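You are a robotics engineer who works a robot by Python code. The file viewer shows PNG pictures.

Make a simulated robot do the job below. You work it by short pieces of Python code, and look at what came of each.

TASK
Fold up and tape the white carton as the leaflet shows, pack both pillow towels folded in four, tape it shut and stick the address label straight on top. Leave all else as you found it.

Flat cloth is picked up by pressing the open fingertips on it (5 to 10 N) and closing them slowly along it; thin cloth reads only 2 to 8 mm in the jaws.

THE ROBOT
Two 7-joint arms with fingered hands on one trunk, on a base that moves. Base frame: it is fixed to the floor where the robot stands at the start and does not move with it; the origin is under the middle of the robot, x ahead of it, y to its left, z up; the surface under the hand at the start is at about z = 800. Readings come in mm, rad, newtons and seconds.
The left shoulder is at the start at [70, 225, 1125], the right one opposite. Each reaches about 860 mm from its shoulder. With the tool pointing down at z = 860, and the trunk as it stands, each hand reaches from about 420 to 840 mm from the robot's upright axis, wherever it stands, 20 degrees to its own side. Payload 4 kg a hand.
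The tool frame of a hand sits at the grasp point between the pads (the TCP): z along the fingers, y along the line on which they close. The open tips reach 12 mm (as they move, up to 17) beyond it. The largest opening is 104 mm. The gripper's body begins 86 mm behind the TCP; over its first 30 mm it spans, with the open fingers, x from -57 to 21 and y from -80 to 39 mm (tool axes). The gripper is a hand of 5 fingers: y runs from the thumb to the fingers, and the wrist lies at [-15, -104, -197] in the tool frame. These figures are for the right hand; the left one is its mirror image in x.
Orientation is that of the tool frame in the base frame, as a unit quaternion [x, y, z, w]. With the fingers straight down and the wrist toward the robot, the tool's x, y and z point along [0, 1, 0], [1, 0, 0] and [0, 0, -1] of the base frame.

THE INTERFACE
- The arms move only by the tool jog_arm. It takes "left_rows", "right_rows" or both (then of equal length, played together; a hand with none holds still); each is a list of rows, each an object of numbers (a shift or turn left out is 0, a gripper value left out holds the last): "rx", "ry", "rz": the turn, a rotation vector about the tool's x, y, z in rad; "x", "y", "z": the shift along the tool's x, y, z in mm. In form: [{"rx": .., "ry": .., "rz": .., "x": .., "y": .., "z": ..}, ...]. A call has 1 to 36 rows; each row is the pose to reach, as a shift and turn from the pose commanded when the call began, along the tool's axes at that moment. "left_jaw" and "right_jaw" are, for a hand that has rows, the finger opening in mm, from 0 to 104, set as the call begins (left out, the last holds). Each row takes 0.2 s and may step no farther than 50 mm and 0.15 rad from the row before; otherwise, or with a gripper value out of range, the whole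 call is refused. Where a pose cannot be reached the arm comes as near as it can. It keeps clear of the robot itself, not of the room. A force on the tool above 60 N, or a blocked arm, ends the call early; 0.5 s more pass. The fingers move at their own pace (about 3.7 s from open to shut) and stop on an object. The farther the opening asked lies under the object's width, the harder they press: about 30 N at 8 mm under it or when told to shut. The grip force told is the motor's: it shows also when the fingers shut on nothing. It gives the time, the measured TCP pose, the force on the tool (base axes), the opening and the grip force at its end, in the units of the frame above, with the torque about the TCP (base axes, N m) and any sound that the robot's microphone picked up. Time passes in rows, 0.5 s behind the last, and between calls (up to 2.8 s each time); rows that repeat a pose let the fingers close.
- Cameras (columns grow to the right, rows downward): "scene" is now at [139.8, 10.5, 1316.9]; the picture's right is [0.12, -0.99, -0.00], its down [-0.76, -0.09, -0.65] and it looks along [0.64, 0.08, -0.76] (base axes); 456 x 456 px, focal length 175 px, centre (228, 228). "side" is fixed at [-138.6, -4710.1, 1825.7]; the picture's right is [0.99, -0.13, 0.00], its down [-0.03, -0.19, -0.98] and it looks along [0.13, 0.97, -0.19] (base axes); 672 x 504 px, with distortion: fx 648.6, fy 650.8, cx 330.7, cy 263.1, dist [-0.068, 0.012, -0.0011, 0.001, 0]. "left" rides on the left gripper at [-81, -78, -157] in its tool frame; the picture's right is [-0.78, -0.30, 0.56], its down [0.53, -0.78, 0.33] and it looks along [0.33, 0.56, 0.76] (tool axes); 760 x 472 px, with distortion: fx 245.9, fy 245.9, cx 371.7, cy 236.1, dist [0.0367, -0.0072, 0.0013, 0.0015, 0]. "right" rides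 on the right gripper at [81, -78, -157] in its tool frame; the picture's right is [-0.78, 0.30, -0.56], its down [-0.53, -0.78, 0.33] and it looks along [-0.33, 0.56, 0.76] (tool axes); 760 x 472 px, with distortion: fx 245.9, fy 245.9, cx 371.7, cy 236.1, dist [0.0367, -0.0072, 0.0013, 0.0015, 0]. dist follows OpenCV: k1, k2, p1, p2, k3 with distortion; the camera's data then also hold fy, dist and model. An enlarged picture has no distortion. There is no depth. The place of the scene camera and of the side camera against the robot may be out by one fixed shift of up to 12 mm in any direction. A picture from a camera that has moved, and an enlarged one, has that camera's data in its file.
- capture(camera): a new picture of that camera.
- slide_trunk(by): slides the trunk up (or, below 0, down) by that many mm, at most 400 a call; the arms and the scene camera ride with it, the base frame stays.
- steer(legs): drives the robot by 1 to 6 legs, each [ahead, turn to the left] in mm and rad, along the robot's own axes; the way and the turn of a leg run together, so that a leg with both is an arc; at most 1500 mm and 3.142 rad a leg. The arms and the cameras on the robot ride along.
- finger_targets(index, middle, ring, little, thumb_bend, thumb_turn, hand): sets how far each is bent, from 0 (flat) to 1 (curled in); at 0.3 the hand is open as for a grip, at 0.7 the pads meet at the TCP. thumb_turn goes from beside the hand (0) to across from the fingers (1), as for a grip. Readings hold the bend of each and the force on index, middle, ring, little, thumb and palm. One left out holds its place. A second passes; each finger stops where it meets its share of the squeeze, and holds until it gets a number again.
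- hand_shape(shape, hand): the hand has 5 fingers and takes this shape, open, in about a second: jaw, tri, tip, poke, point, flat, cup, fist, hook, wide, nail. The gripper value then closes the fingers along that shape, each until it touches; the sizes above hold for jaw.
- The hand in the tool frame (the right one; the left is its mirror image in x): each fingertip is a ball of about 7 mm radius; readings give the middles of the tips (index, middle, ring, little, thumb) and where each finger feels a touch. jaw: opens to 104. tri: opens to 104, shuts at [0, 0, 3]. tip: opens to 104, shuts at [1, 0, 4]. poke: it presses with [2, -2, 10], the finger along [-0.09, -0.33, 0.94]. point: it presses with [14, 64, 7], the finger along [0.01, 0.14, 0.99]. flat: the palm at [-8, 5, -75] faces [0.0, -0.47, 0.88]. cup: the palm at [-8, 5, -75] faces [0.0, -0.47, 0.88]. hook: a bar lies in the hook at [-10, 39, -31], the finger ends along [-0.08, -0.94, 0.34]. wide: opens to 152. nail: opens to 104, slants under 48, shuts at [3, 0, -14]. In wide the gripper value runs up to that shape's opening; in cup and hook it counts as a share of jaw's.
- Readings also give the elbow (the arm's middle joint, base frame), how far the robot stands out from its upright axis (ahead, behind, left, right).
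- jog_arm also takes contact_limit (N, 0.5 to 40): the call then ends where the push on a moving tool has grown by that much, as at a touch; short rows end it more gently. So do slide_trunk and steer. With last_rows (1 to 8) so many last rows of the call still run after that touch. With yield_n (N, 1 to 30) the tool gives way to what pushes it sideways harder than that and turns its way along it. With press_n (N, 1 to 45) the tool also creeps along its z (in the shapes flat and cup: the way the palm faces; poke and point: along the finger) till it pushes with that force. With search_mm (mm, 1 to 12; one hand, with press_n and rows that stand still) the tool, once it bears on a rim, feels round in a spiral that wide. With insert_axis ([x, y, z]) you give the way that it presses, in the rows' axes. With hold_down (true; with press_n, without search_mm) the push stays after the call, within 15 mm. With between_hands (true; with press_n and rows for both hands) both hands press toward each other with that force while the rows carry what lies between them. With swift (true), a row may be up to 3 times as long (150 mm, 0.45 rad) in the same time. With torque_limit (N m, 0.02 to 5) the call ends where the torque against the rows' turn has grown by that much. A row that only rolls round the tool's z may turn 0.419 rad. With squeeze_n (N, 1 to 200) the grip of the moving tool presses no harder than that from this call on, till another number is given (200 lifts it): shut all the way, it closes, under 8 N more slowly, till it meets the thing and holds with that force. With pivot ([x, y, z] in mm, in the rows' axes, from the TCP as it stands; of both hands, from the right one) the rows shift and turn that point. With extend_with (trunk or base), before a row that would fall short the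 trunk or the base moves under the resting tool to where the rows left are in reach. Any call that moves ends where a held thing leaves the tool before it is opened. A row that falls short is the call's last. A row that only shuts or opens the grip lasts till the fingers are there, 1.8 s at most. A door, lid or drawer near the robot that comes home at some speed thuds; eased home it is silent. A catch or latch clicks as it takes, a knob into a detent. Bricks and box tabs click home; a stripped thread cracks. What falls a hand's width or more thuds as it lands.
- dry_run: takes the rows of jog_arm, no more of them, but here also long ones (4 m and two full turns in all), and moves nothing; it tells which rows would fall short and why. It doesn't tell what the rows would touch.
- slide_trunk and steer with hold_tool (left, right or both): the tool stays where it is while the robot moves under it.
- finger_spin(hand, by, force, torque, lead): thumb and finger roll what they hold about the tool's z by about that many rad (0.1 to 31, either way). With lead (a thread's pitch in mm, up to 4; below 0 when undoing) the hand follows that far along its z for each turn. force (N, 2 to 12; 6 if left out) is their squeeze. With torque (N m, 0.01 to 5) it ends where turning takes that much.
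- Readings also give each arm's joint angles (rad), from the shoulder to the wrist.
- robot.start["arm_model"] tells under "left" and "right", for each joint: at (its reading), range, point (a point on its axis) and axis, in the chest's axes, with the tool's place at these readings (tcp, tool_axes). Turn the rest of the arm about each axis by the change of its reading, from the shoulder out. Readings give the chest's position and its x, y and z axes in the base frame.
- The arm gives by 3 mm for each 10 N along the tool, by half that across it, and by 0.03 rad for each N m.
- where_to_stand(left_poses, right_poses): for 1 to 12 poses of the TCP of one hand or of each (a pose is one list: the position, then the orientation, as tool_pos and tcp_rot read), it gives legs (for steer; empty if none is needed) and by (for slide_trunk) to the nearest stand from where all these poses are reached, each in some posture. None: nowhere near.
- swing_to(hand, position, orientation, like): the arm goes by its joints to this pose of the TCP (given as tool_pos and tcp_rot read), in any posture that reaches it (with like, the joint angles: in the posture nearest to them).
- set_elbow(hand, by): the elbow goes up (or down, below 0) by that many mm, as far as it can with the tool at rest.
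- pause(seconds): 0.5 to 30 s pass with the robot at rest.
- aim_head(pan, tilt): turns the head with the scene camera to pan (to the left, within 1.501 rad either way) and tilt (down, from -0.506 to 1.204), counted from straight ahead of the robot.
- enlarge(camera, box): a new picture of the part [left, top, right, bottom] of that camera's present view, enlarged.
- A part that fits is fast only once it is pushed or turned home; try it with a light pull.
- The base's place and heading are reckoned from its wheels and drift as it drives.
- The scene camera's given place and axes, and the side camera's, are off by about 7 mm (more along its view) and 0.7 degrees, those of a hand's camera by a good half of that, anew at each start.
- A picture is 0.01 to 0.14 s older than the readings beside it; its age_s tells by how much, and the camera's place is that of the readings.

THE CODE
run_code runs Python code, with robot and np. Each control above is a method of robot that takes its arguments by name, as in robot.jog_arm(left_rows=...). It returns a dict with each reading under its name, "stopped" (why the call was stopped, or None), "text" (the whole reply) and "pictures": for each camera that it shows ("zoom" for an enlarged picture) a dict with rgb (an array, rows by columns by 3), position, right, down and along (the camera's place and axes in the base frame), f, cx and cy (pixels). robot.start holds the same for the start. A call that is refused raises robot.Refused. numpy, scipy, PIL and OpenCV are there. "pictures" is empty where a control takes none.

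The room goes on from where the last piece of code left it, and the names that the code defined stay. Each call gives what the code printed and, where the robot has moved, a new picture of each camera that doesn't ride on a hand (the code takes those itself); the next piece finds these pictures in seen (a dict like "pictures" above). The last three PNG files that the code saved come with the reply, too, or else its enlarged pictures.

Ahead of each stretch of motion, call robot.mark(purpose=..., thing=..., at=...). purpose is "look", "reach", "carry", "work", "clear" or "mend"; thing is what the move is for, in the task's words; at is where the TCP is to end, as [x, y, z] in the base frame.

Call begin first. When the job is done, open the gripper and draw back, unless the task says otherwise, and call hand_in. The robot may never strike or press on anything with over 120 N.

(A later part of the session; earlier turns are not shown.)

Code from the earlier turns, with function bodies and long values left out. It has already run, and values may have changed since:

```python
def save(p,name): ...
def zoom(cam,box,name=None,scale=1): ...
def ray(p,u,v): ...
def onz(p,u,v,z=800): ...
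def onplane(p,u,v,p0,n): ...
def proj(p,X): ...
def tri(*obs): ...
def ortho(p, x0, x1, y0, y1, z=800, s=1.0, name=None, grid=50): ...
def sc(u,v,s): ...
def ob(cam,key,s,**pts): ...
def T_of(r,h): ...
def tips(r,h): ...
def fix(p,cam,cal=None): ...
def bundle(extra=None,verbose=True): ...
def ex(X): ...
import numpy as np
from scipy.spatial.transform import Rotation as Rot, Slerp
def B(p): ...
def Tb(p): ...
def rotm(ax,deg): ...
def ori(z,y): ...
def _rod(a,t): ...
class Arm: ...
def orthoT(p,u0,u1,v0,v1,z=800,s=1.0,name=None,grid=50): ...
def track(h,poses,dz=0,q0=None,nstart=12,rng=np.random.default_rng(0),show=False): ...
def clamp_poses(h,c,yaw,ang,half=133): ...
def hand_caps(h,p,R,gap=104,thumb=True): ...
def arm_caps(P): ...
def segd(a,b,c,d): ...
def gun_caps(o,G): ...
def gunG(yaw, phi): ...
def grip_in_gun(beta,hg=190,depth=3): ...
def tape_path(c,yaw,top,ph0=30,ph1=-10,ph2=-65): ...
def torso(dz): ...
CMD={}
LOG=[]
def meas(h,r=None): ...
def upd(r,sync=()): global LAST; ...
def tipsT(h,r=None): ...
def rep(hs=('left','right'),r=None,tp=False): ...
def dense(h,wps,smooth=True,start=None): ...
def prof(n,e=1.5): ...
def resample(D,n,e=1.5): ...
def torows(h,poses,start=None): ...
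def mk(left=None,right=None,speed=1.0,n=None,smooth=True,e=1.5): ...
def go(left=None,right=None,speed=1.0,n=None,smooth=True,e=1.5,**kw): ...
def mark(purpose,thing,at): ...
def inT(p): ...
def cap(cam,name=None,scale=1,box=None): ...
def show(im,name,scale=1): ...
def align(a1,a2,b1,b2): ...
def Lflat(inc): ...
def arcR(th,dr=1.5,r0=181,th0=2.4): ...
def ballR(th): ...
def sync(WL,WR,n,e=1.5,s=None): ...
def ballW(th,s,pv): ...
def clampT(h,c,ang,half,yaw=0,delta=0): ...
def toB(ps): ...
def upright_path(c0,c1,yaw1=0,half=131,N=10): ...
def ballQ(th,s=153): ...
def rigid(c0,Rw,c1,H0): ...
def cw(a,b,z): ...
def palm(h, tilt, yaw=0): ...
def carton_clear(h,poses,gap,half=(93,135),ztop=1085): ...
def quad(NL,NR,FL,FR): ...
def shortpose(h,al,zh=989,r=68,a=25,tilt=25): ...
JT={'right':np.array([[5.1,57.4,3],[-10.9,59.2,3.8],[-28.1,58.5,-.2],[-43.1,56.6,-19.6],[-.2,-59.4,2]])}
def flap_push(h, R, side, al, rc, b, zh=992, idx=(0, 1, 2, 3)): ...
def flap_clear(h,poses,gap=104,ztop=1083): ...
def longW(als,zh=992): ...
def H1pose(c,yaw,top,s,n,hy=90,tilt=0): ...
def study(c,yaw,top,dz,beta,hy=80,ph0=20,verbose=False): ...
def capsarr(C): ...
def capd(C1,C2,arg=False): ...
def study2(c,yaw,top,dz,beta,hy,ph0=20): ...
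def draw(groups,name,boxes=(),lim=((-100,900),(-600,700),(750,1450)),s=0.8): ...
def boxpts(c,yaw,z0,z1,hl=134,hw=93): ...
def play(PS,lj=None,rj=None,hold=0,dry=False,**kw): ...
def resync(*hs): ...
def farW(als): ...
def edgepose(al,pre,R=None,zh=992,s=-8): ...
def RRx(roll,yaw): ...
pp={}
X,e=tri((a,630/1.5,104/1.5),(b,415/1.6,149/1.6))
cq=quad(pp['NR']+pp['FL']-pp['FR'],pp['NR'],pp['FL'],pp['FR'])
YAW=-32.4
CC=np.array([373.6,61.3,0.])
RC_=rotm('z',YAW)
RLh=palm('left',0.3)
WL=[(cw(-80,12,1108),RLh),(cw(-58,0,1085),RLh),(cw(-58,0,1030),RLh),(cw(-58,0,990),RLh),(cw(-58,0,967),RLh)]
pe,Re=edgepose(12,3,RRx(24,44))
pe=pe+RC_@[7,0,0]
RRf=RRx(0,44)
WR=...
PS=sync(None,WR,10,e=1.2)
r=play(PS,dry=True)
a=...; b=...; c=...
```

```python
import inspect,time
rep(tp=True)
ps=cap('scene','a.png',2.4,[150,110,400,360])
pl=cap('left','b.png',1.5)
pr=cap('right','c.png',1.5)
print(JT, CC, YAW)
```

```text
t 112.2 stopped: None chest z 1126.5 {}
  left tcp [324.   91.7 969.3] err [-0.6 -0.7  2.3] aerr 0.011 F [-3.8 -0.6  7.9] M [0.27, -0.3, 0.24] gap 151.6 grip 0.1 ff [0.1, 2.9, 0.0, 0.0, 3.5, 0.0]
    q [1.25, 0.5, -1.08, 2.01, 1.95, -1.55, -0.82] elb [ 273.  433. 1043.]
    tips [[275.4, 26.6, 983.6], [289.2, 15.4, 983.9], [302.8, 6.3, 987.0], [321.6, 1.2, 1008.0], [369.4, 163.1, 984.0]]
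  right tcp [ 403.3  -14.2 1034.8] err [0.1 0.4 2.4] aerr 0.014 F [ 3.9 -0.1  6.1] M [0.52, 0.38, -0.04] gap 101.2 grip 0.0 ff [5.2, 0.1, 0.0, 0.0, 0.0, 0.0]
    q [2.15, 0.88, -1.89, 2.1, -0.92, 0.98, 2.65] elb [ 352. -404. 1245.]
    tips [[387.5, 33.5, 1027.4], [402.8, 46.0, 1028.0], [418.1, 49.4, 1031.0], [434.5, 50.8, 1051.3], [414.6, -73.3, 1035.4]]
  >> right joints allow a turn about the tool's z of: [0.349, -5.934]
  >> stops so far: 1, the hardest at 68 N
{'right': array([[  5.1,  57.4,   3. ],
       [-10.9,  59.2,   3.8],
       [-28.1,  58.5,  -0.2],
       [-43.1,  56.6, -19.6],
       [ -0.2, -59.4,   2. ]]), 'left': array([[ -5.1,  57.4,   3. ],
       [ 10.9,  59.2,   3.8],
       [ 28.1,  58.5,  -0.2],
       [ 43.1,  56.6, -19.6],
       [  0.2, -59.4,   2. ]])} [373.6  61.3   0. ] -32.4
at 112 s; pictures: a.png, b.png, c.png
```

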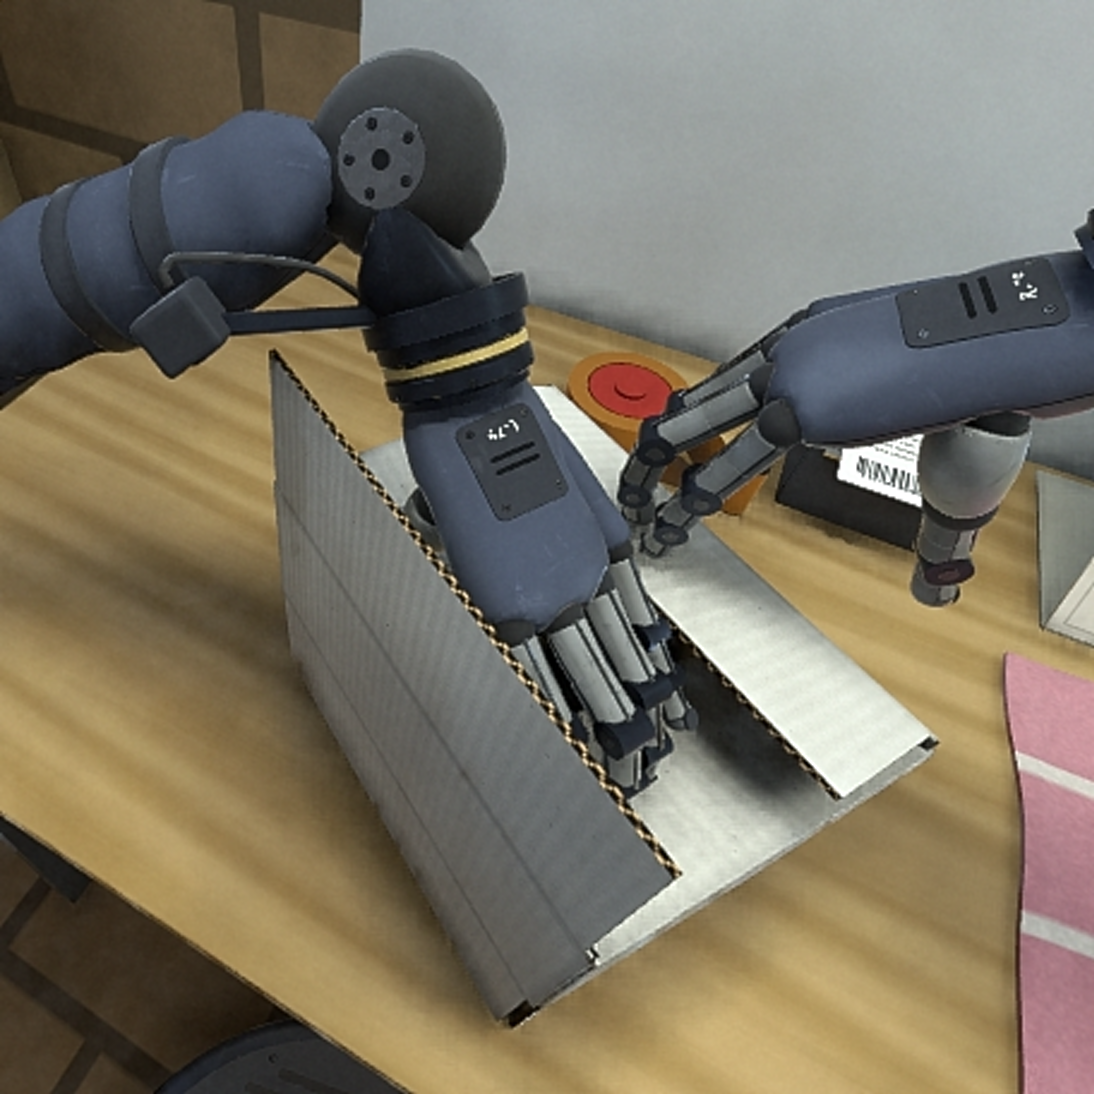

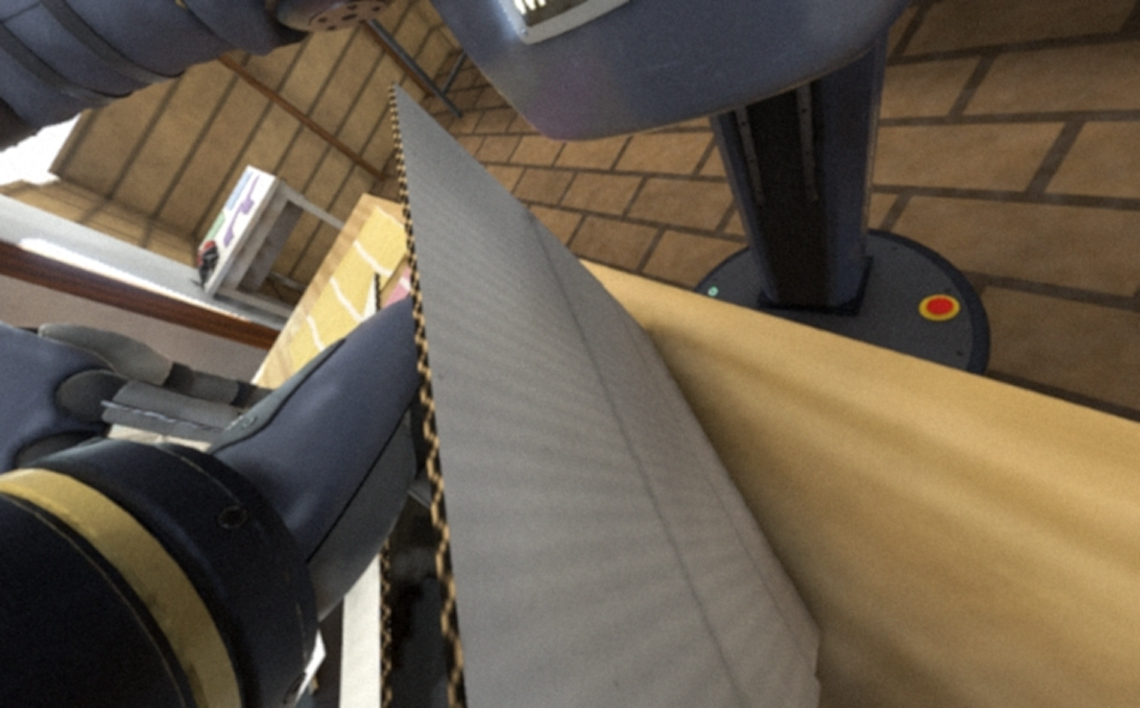

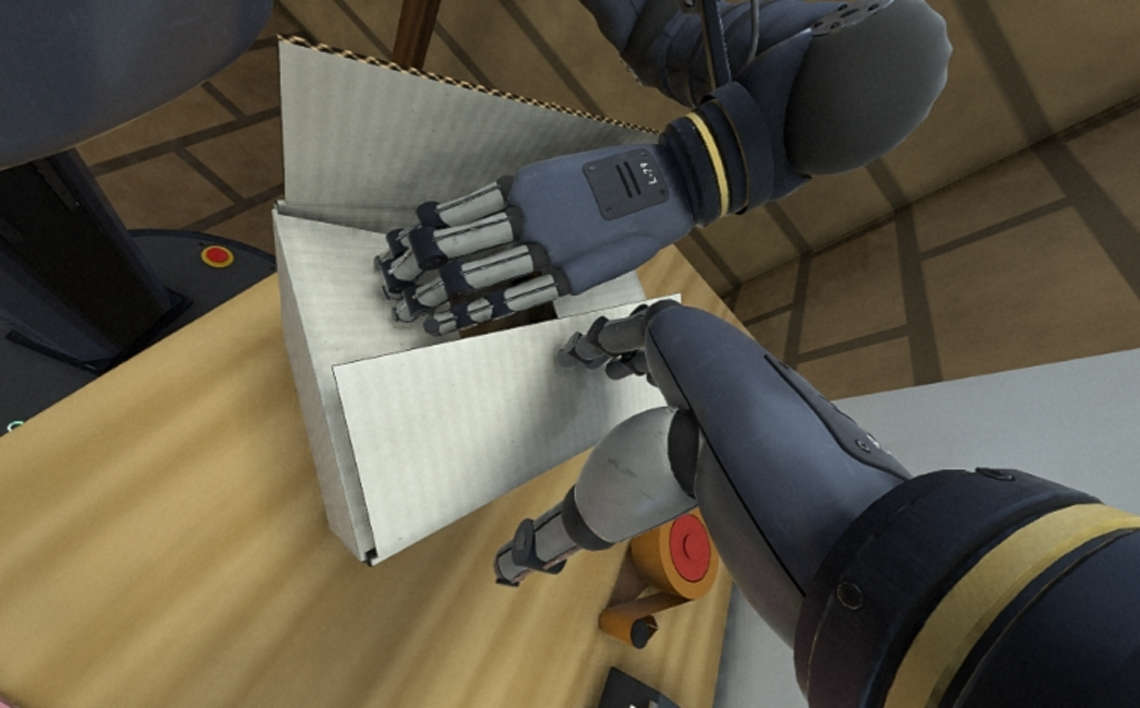

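```python
RLn=palm('left',-3)
pL=CMD['left'][0]
p_out=flap_push('left',RLn,-1,-6,78,17)
print(RC_.T@(p_out-CC), RC_.T@(pL-CC), np.degrees(Rot.from_matrix(RLn@RLh.T).magnitude()))
WL=[(pL+[0,0,3],RLh),(pL+[0,0,45],RLh),(np.r_[pL[:2],1100]+RC_@[-4,0,0],RLh),(np.r_[(pL[:2]+p_out[:2])/2,1114],RLn),(np.r_[p_out[:2],1106],RLn),(p_out,RLn)]
fp=lambda al,rc=74:(flap_push('right',RRf,1,al,rc,-8),RRf)
WR=[fp(80),fp(88),fp(91,72),fp(91,72),fp(91,72),fp(91,72)]
PS=sync(WL,WR,16,s=[0,1.0,2.2,3.4,4.2,5.0,5.8])
play(PS,dry=True)
for (pl_,_),(pr_,_) in zip(PS['left'],PS['right']): print((RC_.T@(pl_-CC)).round(),(RC_.T@(pr_-CC)).round())
```

```text
[-152.2   74.5 1051.8] [-58.   0. 967.] 3.3000000000000003
dry 16 rows: every row is in reach
[-58.   0. 967.] [  64.  -49. 1031.]
[-58.   0. 968.] [  61.  -50. 1027.]
[-58.   0. 970.] [  59.  -51. 1023.]
[-58.   0. 975.] [  56.  -52. 1019.]
[-58.   0. 989.] [  54.  -53. 1016.]
[ -58.    0. 1008.] [  53.  -53. 1013.]
[ -58.   -0. 1033.] [  53.  -54. 1011.]
[ -59.   -0. 1068.] [  53.  -54. 1010.]
[ -61.   -0. 1096.] [  53.  -55. 1009.]
[ -72.    8. 1107.] [  53.  -55. 1009.]
[ -98.   31. 1114.] [  53.  -55. 1009.]
[-125.   53. 1113.] [  53.  -55. 1009.]
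[-150.   73. 1108.] [  53.  -55. 1009.]
[-152.   75. 1095.] [  53.  -55. 1009.]
[-152.   75. 1064.] [  53.  -55. 1009.]
[-152.   75. 1052.] [  53.  -55. 1009.]
at 112 s; pictures: scene, side
```

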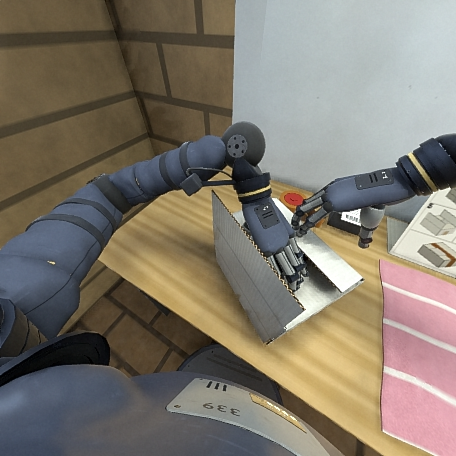

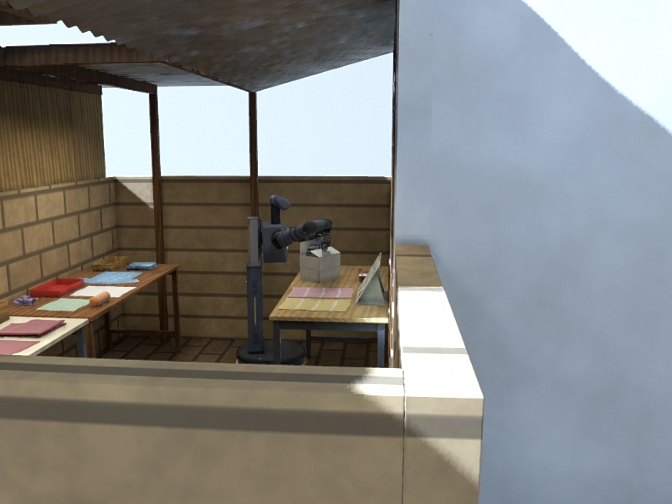

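```python
mark('work','white carton: long bottom flaps',PS['right'][-1][0])
r=play(PS,lj=104); rep(tp=True)
ps=cap('scene','a.png',2.4,[150,110,400,360])
pl=cap('left','b.png',1.5)
pr=cap('right','c.png',1.5)
```

```text
t 115.8 stopped: None chest z 1126.7 {}
  left tcp [ 285.   206.3 1051.1] err [-0.   0.5 -0.7] aerr 0.003 F [-3.3 -0.6  0.3] M [0.18, -0.61, 0.33] gap 96.9 grip 0.1 ff [0.1, 0.0, 0.0, 0.1, 0.0, 0.1]
    q [1.34, 0.77, -0.83, 2.1, 2.23, -1.78, -0.83] elb [ 215.  500. 1082.]
    tips [[249.8, 161.5, 1045.0], [262.9, 150.6, 1044.1], [275.8, 142.3, 1048.1], [290.5, 134.5, 1066.8], [317.2, 255.7, 1053.2]]
  right tcp [ 390.   -12.5 1010.6] err [0.8 1.  1.9] aerr 0.010 F [ 1.5 -0.8  3.1] M [0.59, 0.31, 0.08] gap 100.9 grip 0.0 ff [0.0, 3.8, 0.1, 0.0, 0.0, 0.0]
    q [2.15, 0.89, -1.94, 2.17, -0.97, 0.9, 2.68] elb [ 352. -405. 1242.]
    tips [[372.4, 43.7, 1006.2], [389.3, 47.7, 1003.8], [404.4, 51.2, 1006.8], [420.8, 52.7, 1027.2], [401.7, -71.6, 1011.2]]
  >> left joints allow a turn about the tool's z of: [2.269, -1.222]
  >> right joints allow a turn about the tool's z of: [0.175, -5.934]
  >> stops so far: 1, the hardest at 68 N
at 117 s; pictures: scene, side, a.png, b.png, c.png
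```

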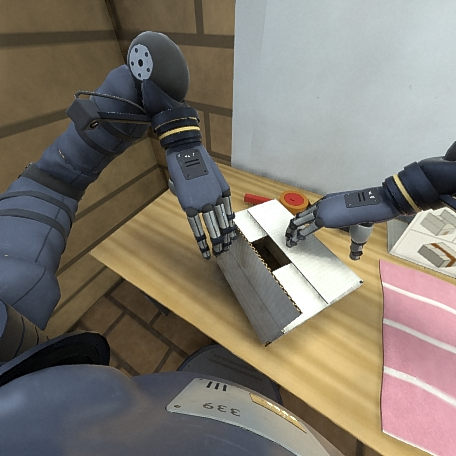

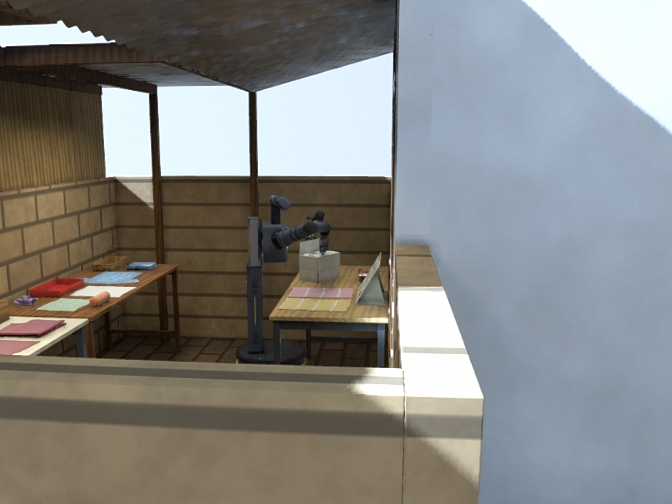

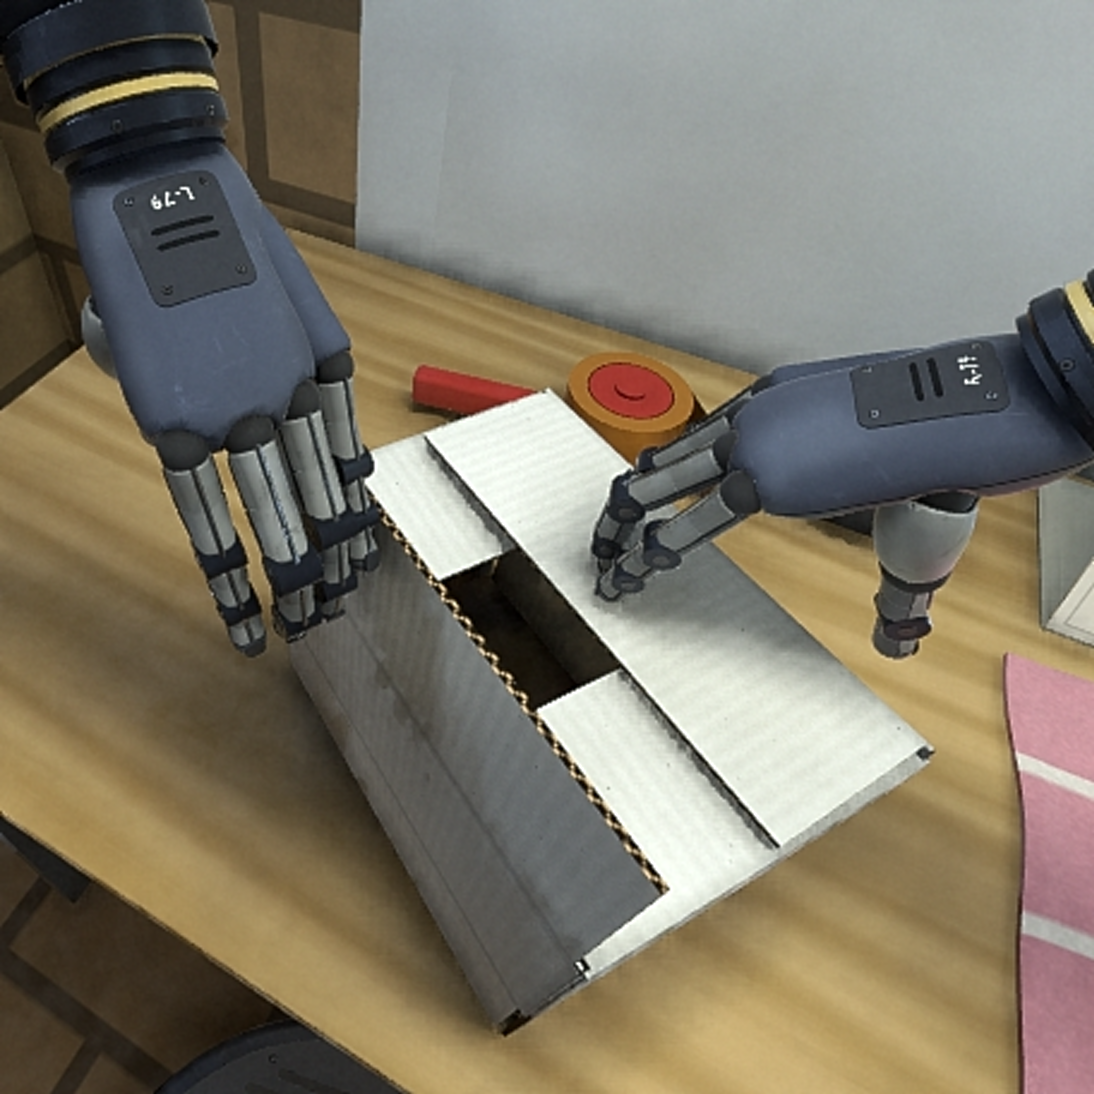

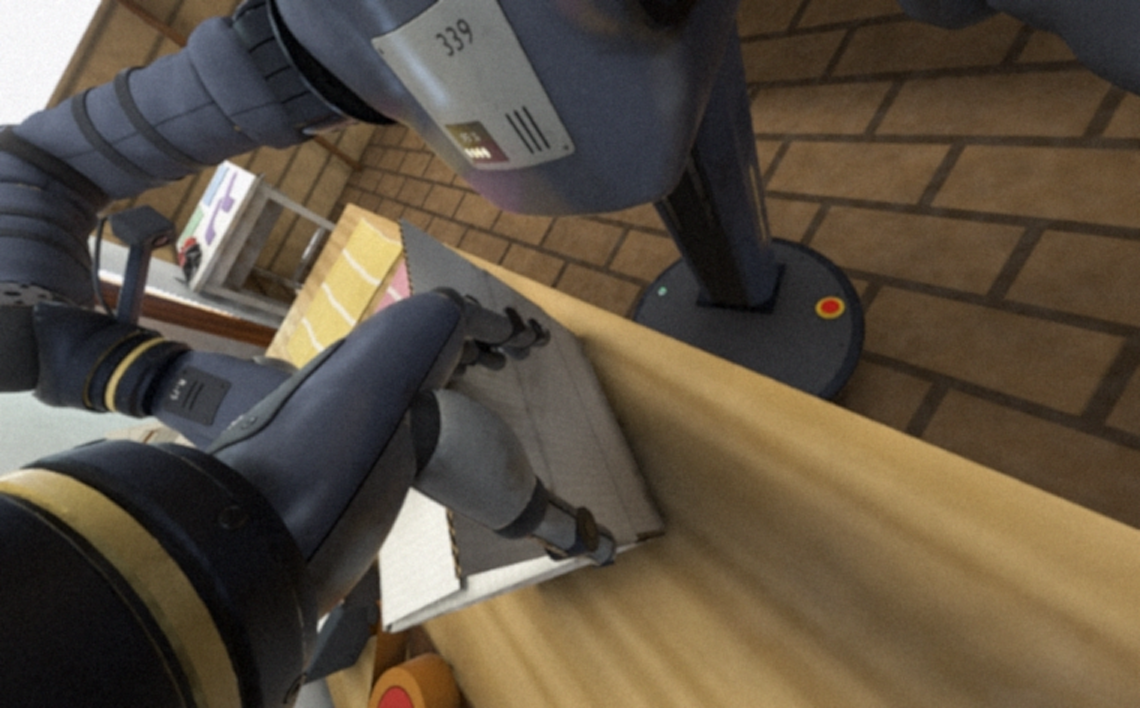

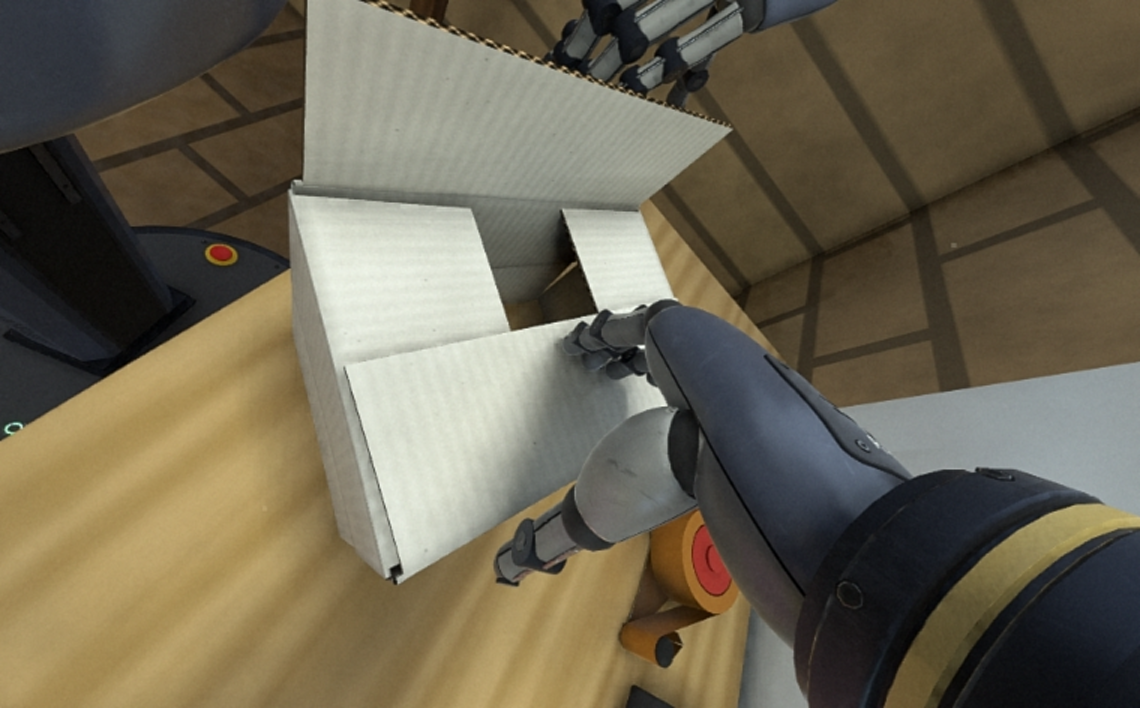

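```python
pR=CMD['right'][0]
r=play(sync([(flap_push('left',RLn,-1,0,78,17),RLn)],[(pR+[0,0,-7],RRf)],3)); rep(tp=True)
ps=cap('scene','a.png',2.4,[150,110,400,360])
pr=cap('right','c.png',1.5)
```

```text
t 120.4 stopped: None chest z 1126.9 {}
  left tcp [ 290.3  201.1 1053.3] err [-1.5 -0.4 -0.1] aerr 0.003 F [-4.2  1.6 -2.6] M [-0.17, -0.19, 0.15] gap 96.9 grip 0.0 ff [0.0, 0.0, 0.1, 1.6, 0.0, 0.0]
    q [1.34, 0.74, -0.84, 2.08, 2.22, -1.78, -0.82] elb [ 221.  495. 1083.]
    tips [[255.0, 156.4, 1047.2], [268.0, 145.4, 1046.3], [280.9, 137.1, 1050.3], [295.5, 130.3, 1069.2], [322.7, 250.4, 1055.4]]
  right tcp [ 389.9  -12.3 1006.8] err [0.6 1.2 5.1] aerr 0.022 F [ 2.8 -3.8 11.2] M [0.77, 0.45, -0.06] gap 100.8 grip 0.1 ff [0.0, 11.0, 0.0, 0.0, 0.0, 0.0]
    q [2.14, 0.89, -1.94, 2.18, -0.99, 0.88, 2.67] elb [ 353. -405. 1240.]
    tips [[372.4, 44.0, 1003.1], [389.5, 47.2, 1001.3], [404.4, 51.4, 1003.9], [420.8, 52.6, 1024.4], [401.5, -71.4, 1006.7]]
  >> left joints allow a turn about the tool's z of: [2.269, -1.396]
  >> right joints allow a turn about the tool's z of: [0.175, -5.934]
  >> stops so far: 1, the hardest at 68 N
at 121 s; pictures: scene, side, a.png, c.png
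```

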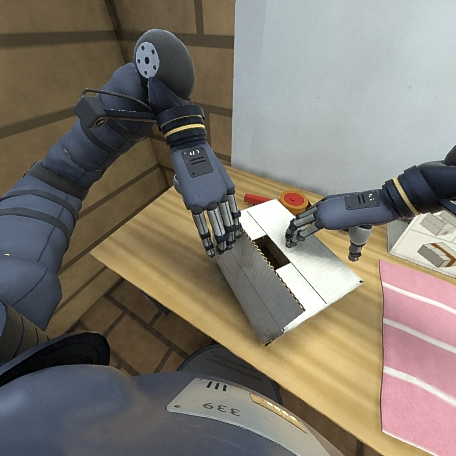

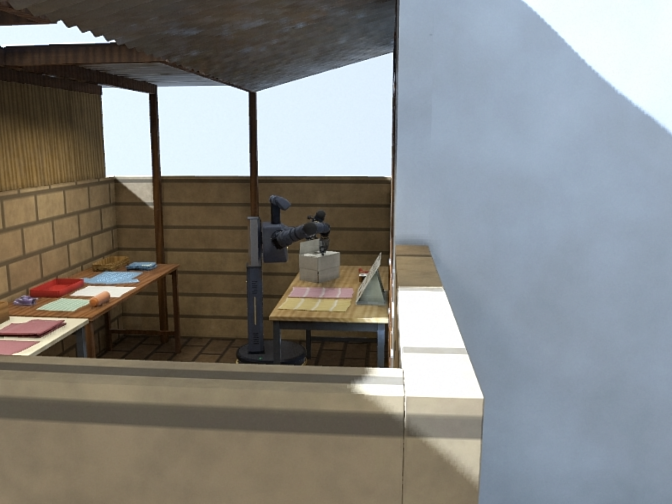

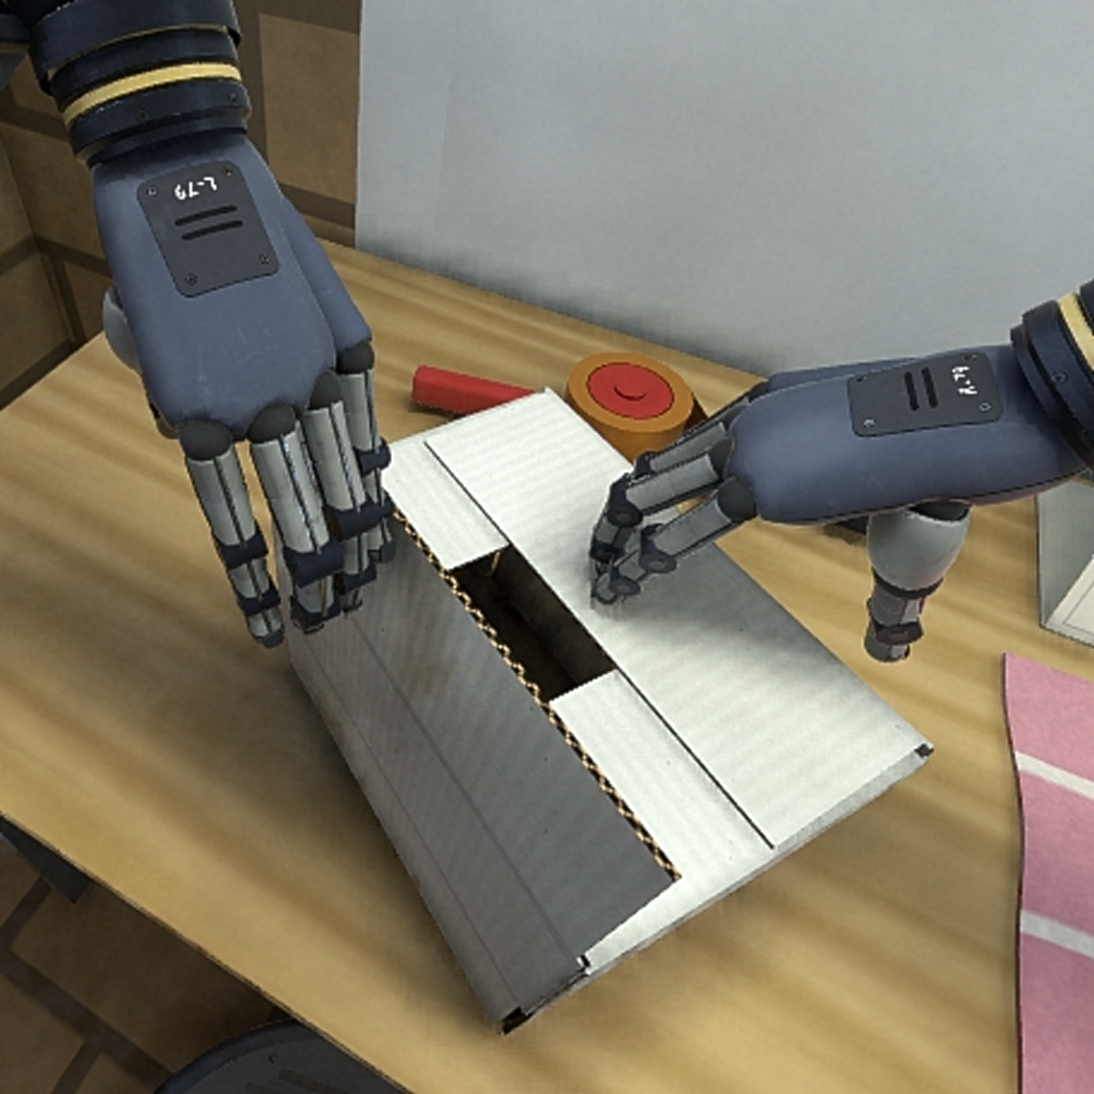

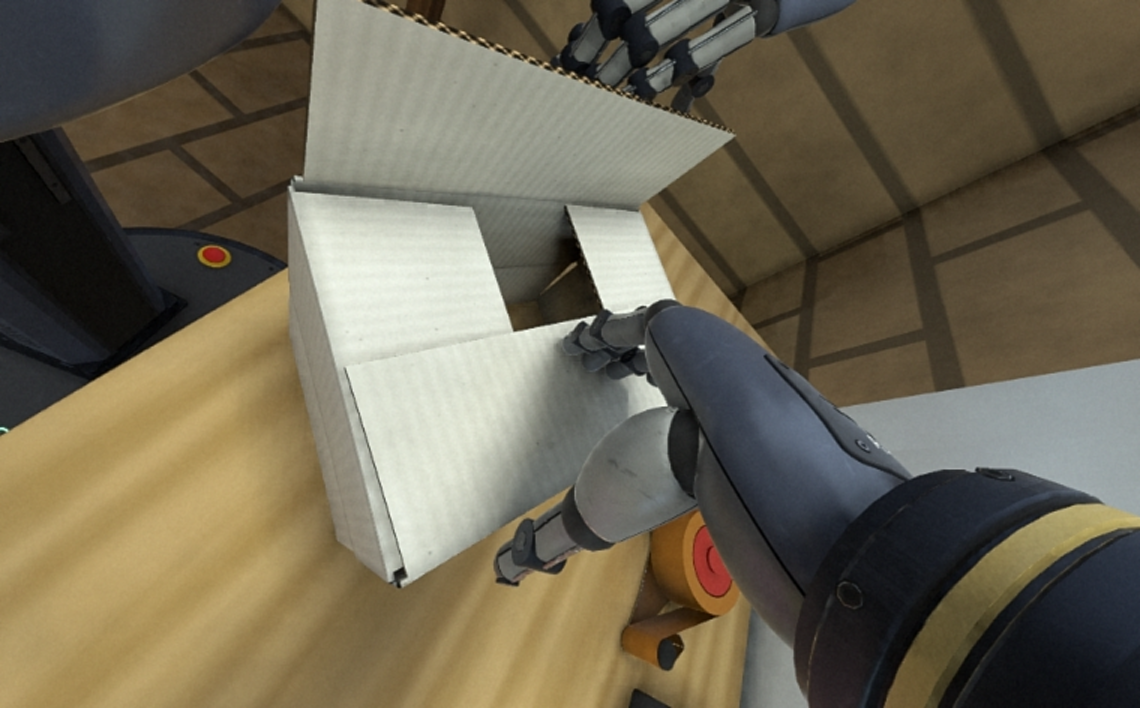

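```python
CR=hand_caps('right',*meas('right'))
for bend in (17,30,40):
    out=[]
    for al in (15,30,45,60,75,90):
        rc=np.interp(al,[0,30,60,90],[78,80,70,57]); b=np.interp(al,[0,45,90],[17,17+(bend-17)*.3,bend])
        p=flap_push('left',RLn,-1,al,rc,b)
        out.append(round(capd(hand_caps('left',p,RLn),CR)))
        if bend==40: print(al,(RC_.T@(p-CC)).round())
    print(bend,out)
```

```text
17 [72, 52, 32, 16, 6, -4]
30 [72, 52, 34, 21, 12, 6]
15 [-123.   77. 1055.]
30 [-101.   79. 1054.]
45 [ -76.   82. 1053.]
60 [ -62.   88. 1040.]
75 [ -51.   93. 1024.]
90 [ -39.   98. 1010.]
40 [72, 53, 36, 25, 17, 12]
at 121 s; pictures: none, as the robot has not moved
```

```python
W=[]
for al in (10,20,30,45,60,75,91):
    rc=np.interp(al,[0,30,60,91],[78,80,68,48]); b=np.interp(al,[0,45,91],[17,18,24])
    W.append((flap_push('left',RLn,-1,al,rc,b),RLn))
print([round(capd(hand_caps('left',*w),CR)) for w in W])
mark('work','white carton: near long bottom flap',W[-1][0])
r=go(left=W,n=14,e=1.0,contact_limit=14); rep(tp=True)
ps=cap('scene','a.png',2.4,[150,110,400,360])
pl=cap('left','b.png',1.5)
pr=cap('right','c.png',1.5)
```

```text
[78, 65, 52, 33, 19, 12, 6]
t 127.0 stopped: None chest z 1126.5 {}
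  left tcp [ 376.8  157.1 1009.2] err [-0.8  1.   0.2] aerr 0.008 F [-4.8  2.9  1.5] M [-0.27, -0.35, 0.05] gap 96.9 grip 0.1 ff [0.0, 0.0, 0.0, 4.2, 0.0, 0.1]
    q [1.32, 0.53, -0.98, 1.81, 2.01, -1.77, -0.97] elb [ 269.  445. 1066.]
    tips [[341.3, 112.4, 1003.4], [354.3, 101.4, 1002.6], [367.3, 93.1, 1006.7], [385.5, 94.8, 1022.6], [409.2, 206.4, 1010.9]]
  right tcp [ 389.8  -14.1 1003.6] err [ 0.6 -0.6  1.9] aerr 0.013 F [ 3.2 -4.3  5.1] M [0.08, 0.16, 0.18] gap 100.1 grip 0.1 ff [0.4, 0.1, 0.1, 0.0, 5.2, 0.0]
    q [2.14, 0.88, -1.95, 2.17, -0.99, 0.9, 2.68] elb [ 354. -402. 1242.]
    tips [[371.9, 42.0, 998.3], [388.9, 45.7, 995.9], [403.9, 49.7, 998.8], [420.2, 51.6, 1019.3], [401.2, -72.5, 1005.8]]
  >> left joints allow a turn about the tool's z of: [2.094, -4.538]
  >> stops so far: 1, the hardest at 68 N
at 129 s; pictures: scene, side, a.png, b.png, c.png
```

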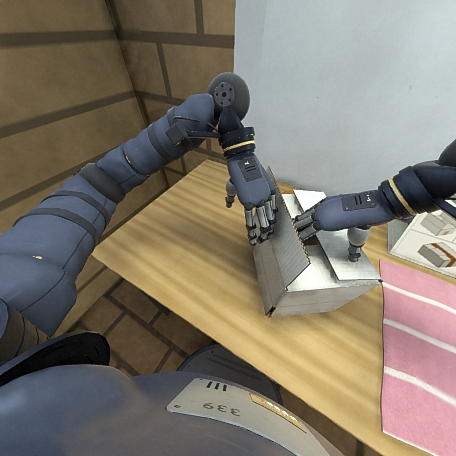

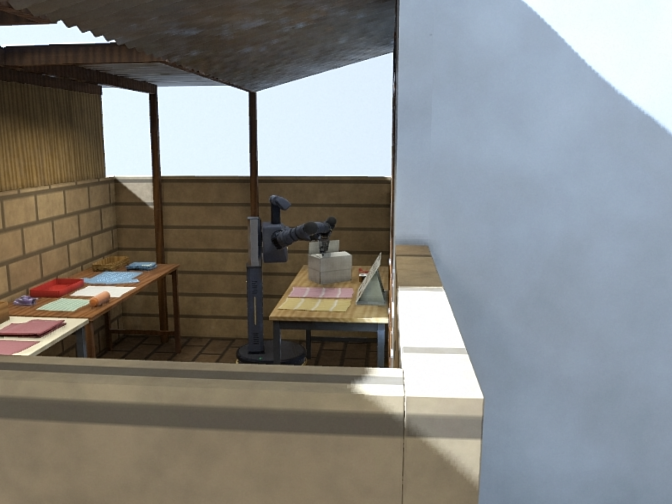

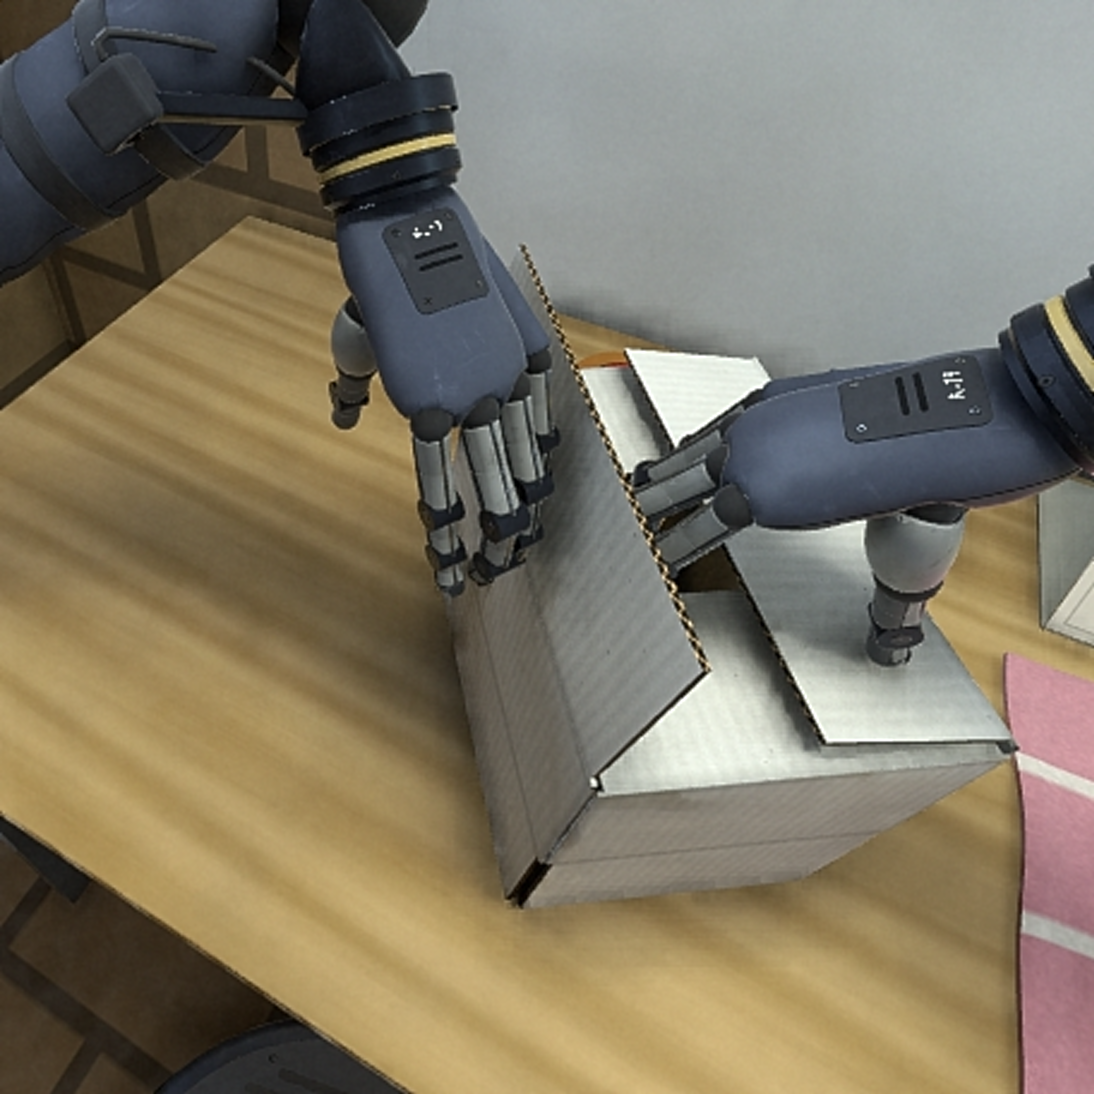

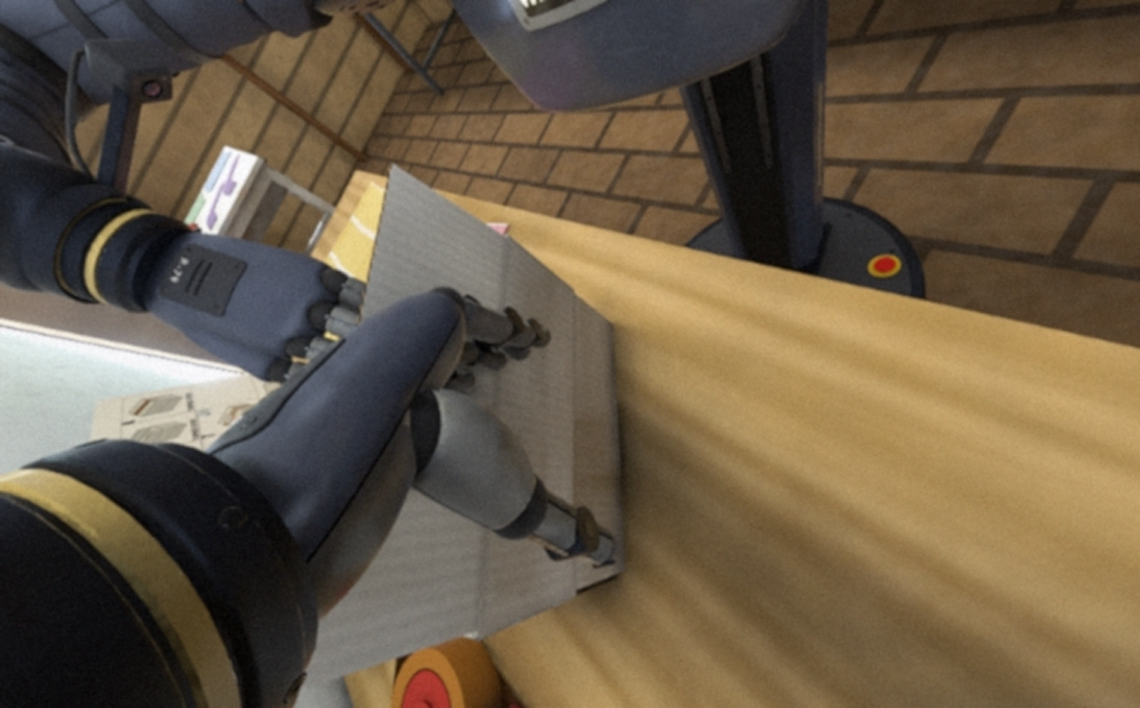

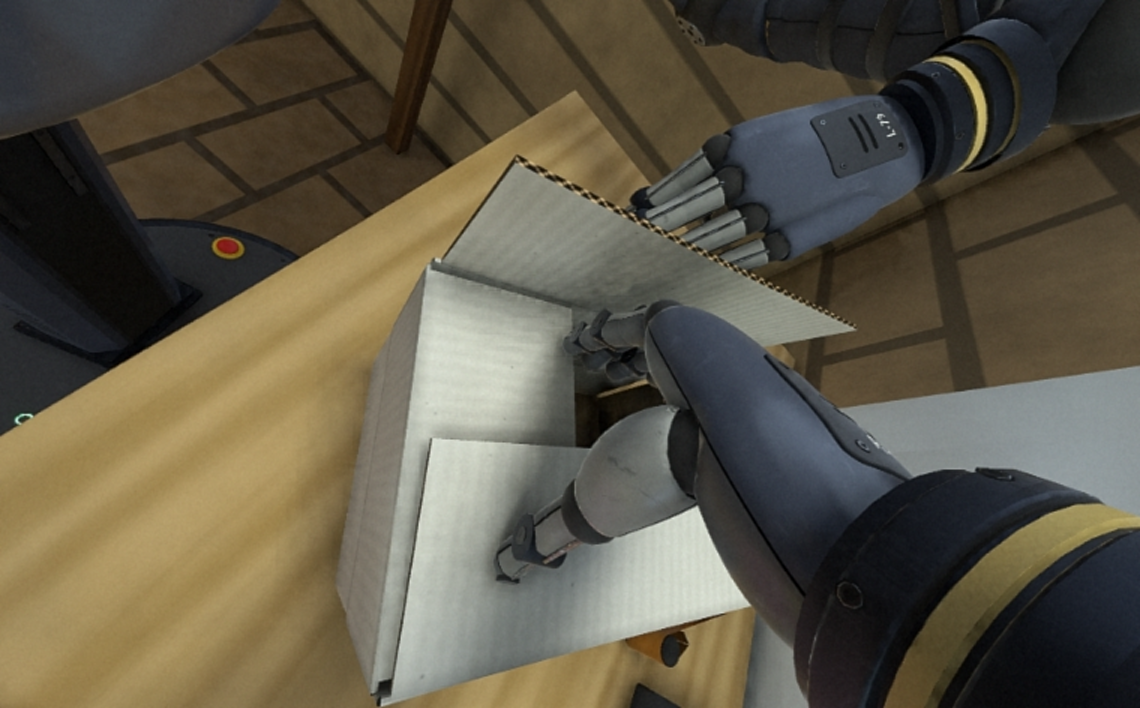

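```python
S=1.5
def sp(u,v): return (ps,u,v)
# scene zoom is shown at scale; check sizes
print(ps['raw']['rgb'].shape, pl['raw']['rgb'].shape)
```

```text
(456, 456, 3) (472, 760, 3)
at 129 s; pictures: none, as the robot has not moved
```

```python
def O(p,u,v,s=None):
    s=s or (2.4 if p['cam']=='scene' else 1.6 if p['cam']=='side' else 1.5)
    return (p,(u+.5)/s-.5,(v+.5)/s-.5)
print('NR',tri(O(ps,596,786),O(pr,434,261),O(pl,508,236)))
print('FR',tri(O(ps,1016,747),O(pr,380,703)))
print('FL',onz(*O(ps,757,359),994))
print('NL',onz(*O(pl,472,636),992))
print('near flap R',tri(O(ps,706,670),O(pr,518,158),O(pl,392,166)))
print('near flap L',tri(O(ps,523,246),O(pr,855,327)))
print('far flap R',tri(O(ps,822,743),O(pr,431,438)))
print('far flap L',onz(*O(ps,626,350),1003))
print('bottom NR',tri(O(ps,515,906),O(pl,611,322)), onz(*O(ps,515,906),800))
print('bottom FR',onz(*O(ps,810,876),800))
print('bottom NL',onz(*O(pl,622,575),800))
```

```text
NR (array([284.2,  21.2, 992.7]), [2.2, 2.0, 1.2])
FR (array([ 384.7, -125.7,  998.7]), [1.6, 1.6])
FL [603.7  15.7 994. ]
NL [498.4 163.6 992. ]
near flap R (array([ 294.2,   12.7, 1082.5]), [1.2, 1.9, 1.5])
near flap L (array([ 498.5,  152.1, 1083.3]), [1.7, 1.7])
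far flap R (array([ 340.1,  -52.2, 1007.1]), [1.9, 1.9])
far flap L [ 557.6   89.6 1003. ]
bottom NR (array([284.6,  20.3, 806.1]), [1.8, 1.8]) [288.   18.7 800. ]
bottom FR [ 393.7 -133.2  800. ]
bottom NL [497.5 165.6 800. ]
at 129 s; pictures: none, as the robot has not moved
```

```python
CC=np.array([442.5,18.8,0.]); YAW=-56.0; RC_=rotm('z',YAW)
def loc(p): return RC_.T@(np.array(p)-[CC[0],CC[1],0])
seen_g={}
for L in LOG:
    for h in ('left','right'):
        try:
            p,R=meas(h,L); T=(tipsT(h,L)-p)@R
            seen_g[(h,round(L[h+'_finger_gap']/3)*3)]=T.round(1)
        except Exception as e: pass
for k in sorted(seen_g): print(k,seen_g[k].tolist())
print([loc(t).round() for t in tipsT('right')]); print([loc(t).round() for t in tipsT('left')])
```

```text
('left', 0) [[-11.8, 96.4, -25.1], [11.7, 105.8, -18.6], [32.7, 97.7, -24.0], [55.4, 75.8, -36.4], [-40.0, 56.9, -47.6]]
('left', 51) [[-6.0, 32.4, 3.6], [10.3, 32.2, 3.9], [27.6, 32.7, 0.5], [42.9, 34.8, -11.8], [-0.2, -32.5, 3.8]]
('left', 93) [[-6.0, 58.5, 2.6], [10.3, 58.9, 3.6], [27.4, 60.8, -0.6], [42.9, 56.5, -19.5], [-0.8, -55.9, 1.4]]
('left', 96) [[-5.9, 56.9, 3.0], [11.0, 59.2, 3.8], [26.4, 59.1, -0.2], [41.0, 47.1, -15.4], [0.8, -59.0, 1.1]]
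('left', 99) [[-6.0, 58.5, 2.6], [10.3, 58.9, 3.6], [27.4, 60.8, -0.6], [42.3, 53.8, -18.0], [-0.5, -59.4, 0.7]]
('left', 102) [[-6.0, 55.0, 4.7], [11.4, 59.5, 3.9], [27.2, 58.4, 0.7], [42.8, 57.2, -18.9], [-0.4, -60.0, 2.5]]
('left', 105) [[-5.9, 57.7, 3.0], [10.9, 58.9, 4.6], [27.9, 59.6, 0.9], [43.4, 56.6, -19.2], [-0.1, -58.9, 1.8]]
('left', 150) [[-6.3, 81.8, -14.3], [9.7, 80.5, -11.7], [27.5, 84.5, -17.0], [46.8, 78.1, -38.0], [-1.3, -84.2, -14.7]]
('left', 153) [[-6.6, 81.0, -13.9], [11.1, 83.2, -14.1], [27.5, 83.7, -17.0], [46.3, 78.1, -37.9], [0.7, -84.6, -15.1]]
('right', 48) [[6.6, 32.4, 5.2], [-11.3, 32.2, 3.9], [-26.4, 33.1, 0.5], [-43.0, 34.8, -12.9], [0.2, -32.8, 3.5]]
('right', 51) [[5.9, 31.9, 4.1], [-11.3, 32.2, 3.9], [-26.4, 33.1, 0.5], [-43.0, 34.8, -12.9], [0.2, -32.8, 3.5]]
('right', 93) [[6.0, 59.0, 2.9], [-10.7, 58.6, 2.7], [-29.1, 59.6, -0.4], [-43.0, 57.1, -18.7], [-0.1, -59.8, 0.5]]
('right', 96) [[6.0, 54.1, 3.2], [-10.8, 54.8, 4.4], [-26.9, 56.1, -0.2], [-43.1, 54.3, -18.5], [-0.4, -55.9, 2.9]]
('right', 99) [[6.4, 58.7, 1.5], [-11.0, 59.1, 4.0], [-26.5, 59.8, 1.1], [-43.0, 57.1, -19.1], [0.6, -59.5, 1.6]]
('right', 102) [[6.4, 58.7, 1.5], [-11.0, 58.6, 3.5], [-26.5, 59.8, 1.1], [-43.0, 57.1, -19.1], [0.0, -60.2, 2.3]]
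('right', 105) [[6.4, 57.6, 2.7], [-11.2, 58.5, 3.8], [-28.9, 58.6, -0.5], [-43.0, 57.1, -18.7], [0.4, -57.8, 1.7]]
[array([-59., -46., 998.]), array([-52., -29., 996.]), array([-47., -15., 999.]), array([ -40.,   -0., 1019.]), array([  53.,  -85., 1006.])]
[array([-134.,  -32., 1003.]), array([-118.,  -27., 1003.]), array([-104.,  -21., 1007.]), array([ -95.,   -5., 1023.]), array([-174.,   77., 1011.])]
at 129 s; pictures: none, as the robot has not moved
```

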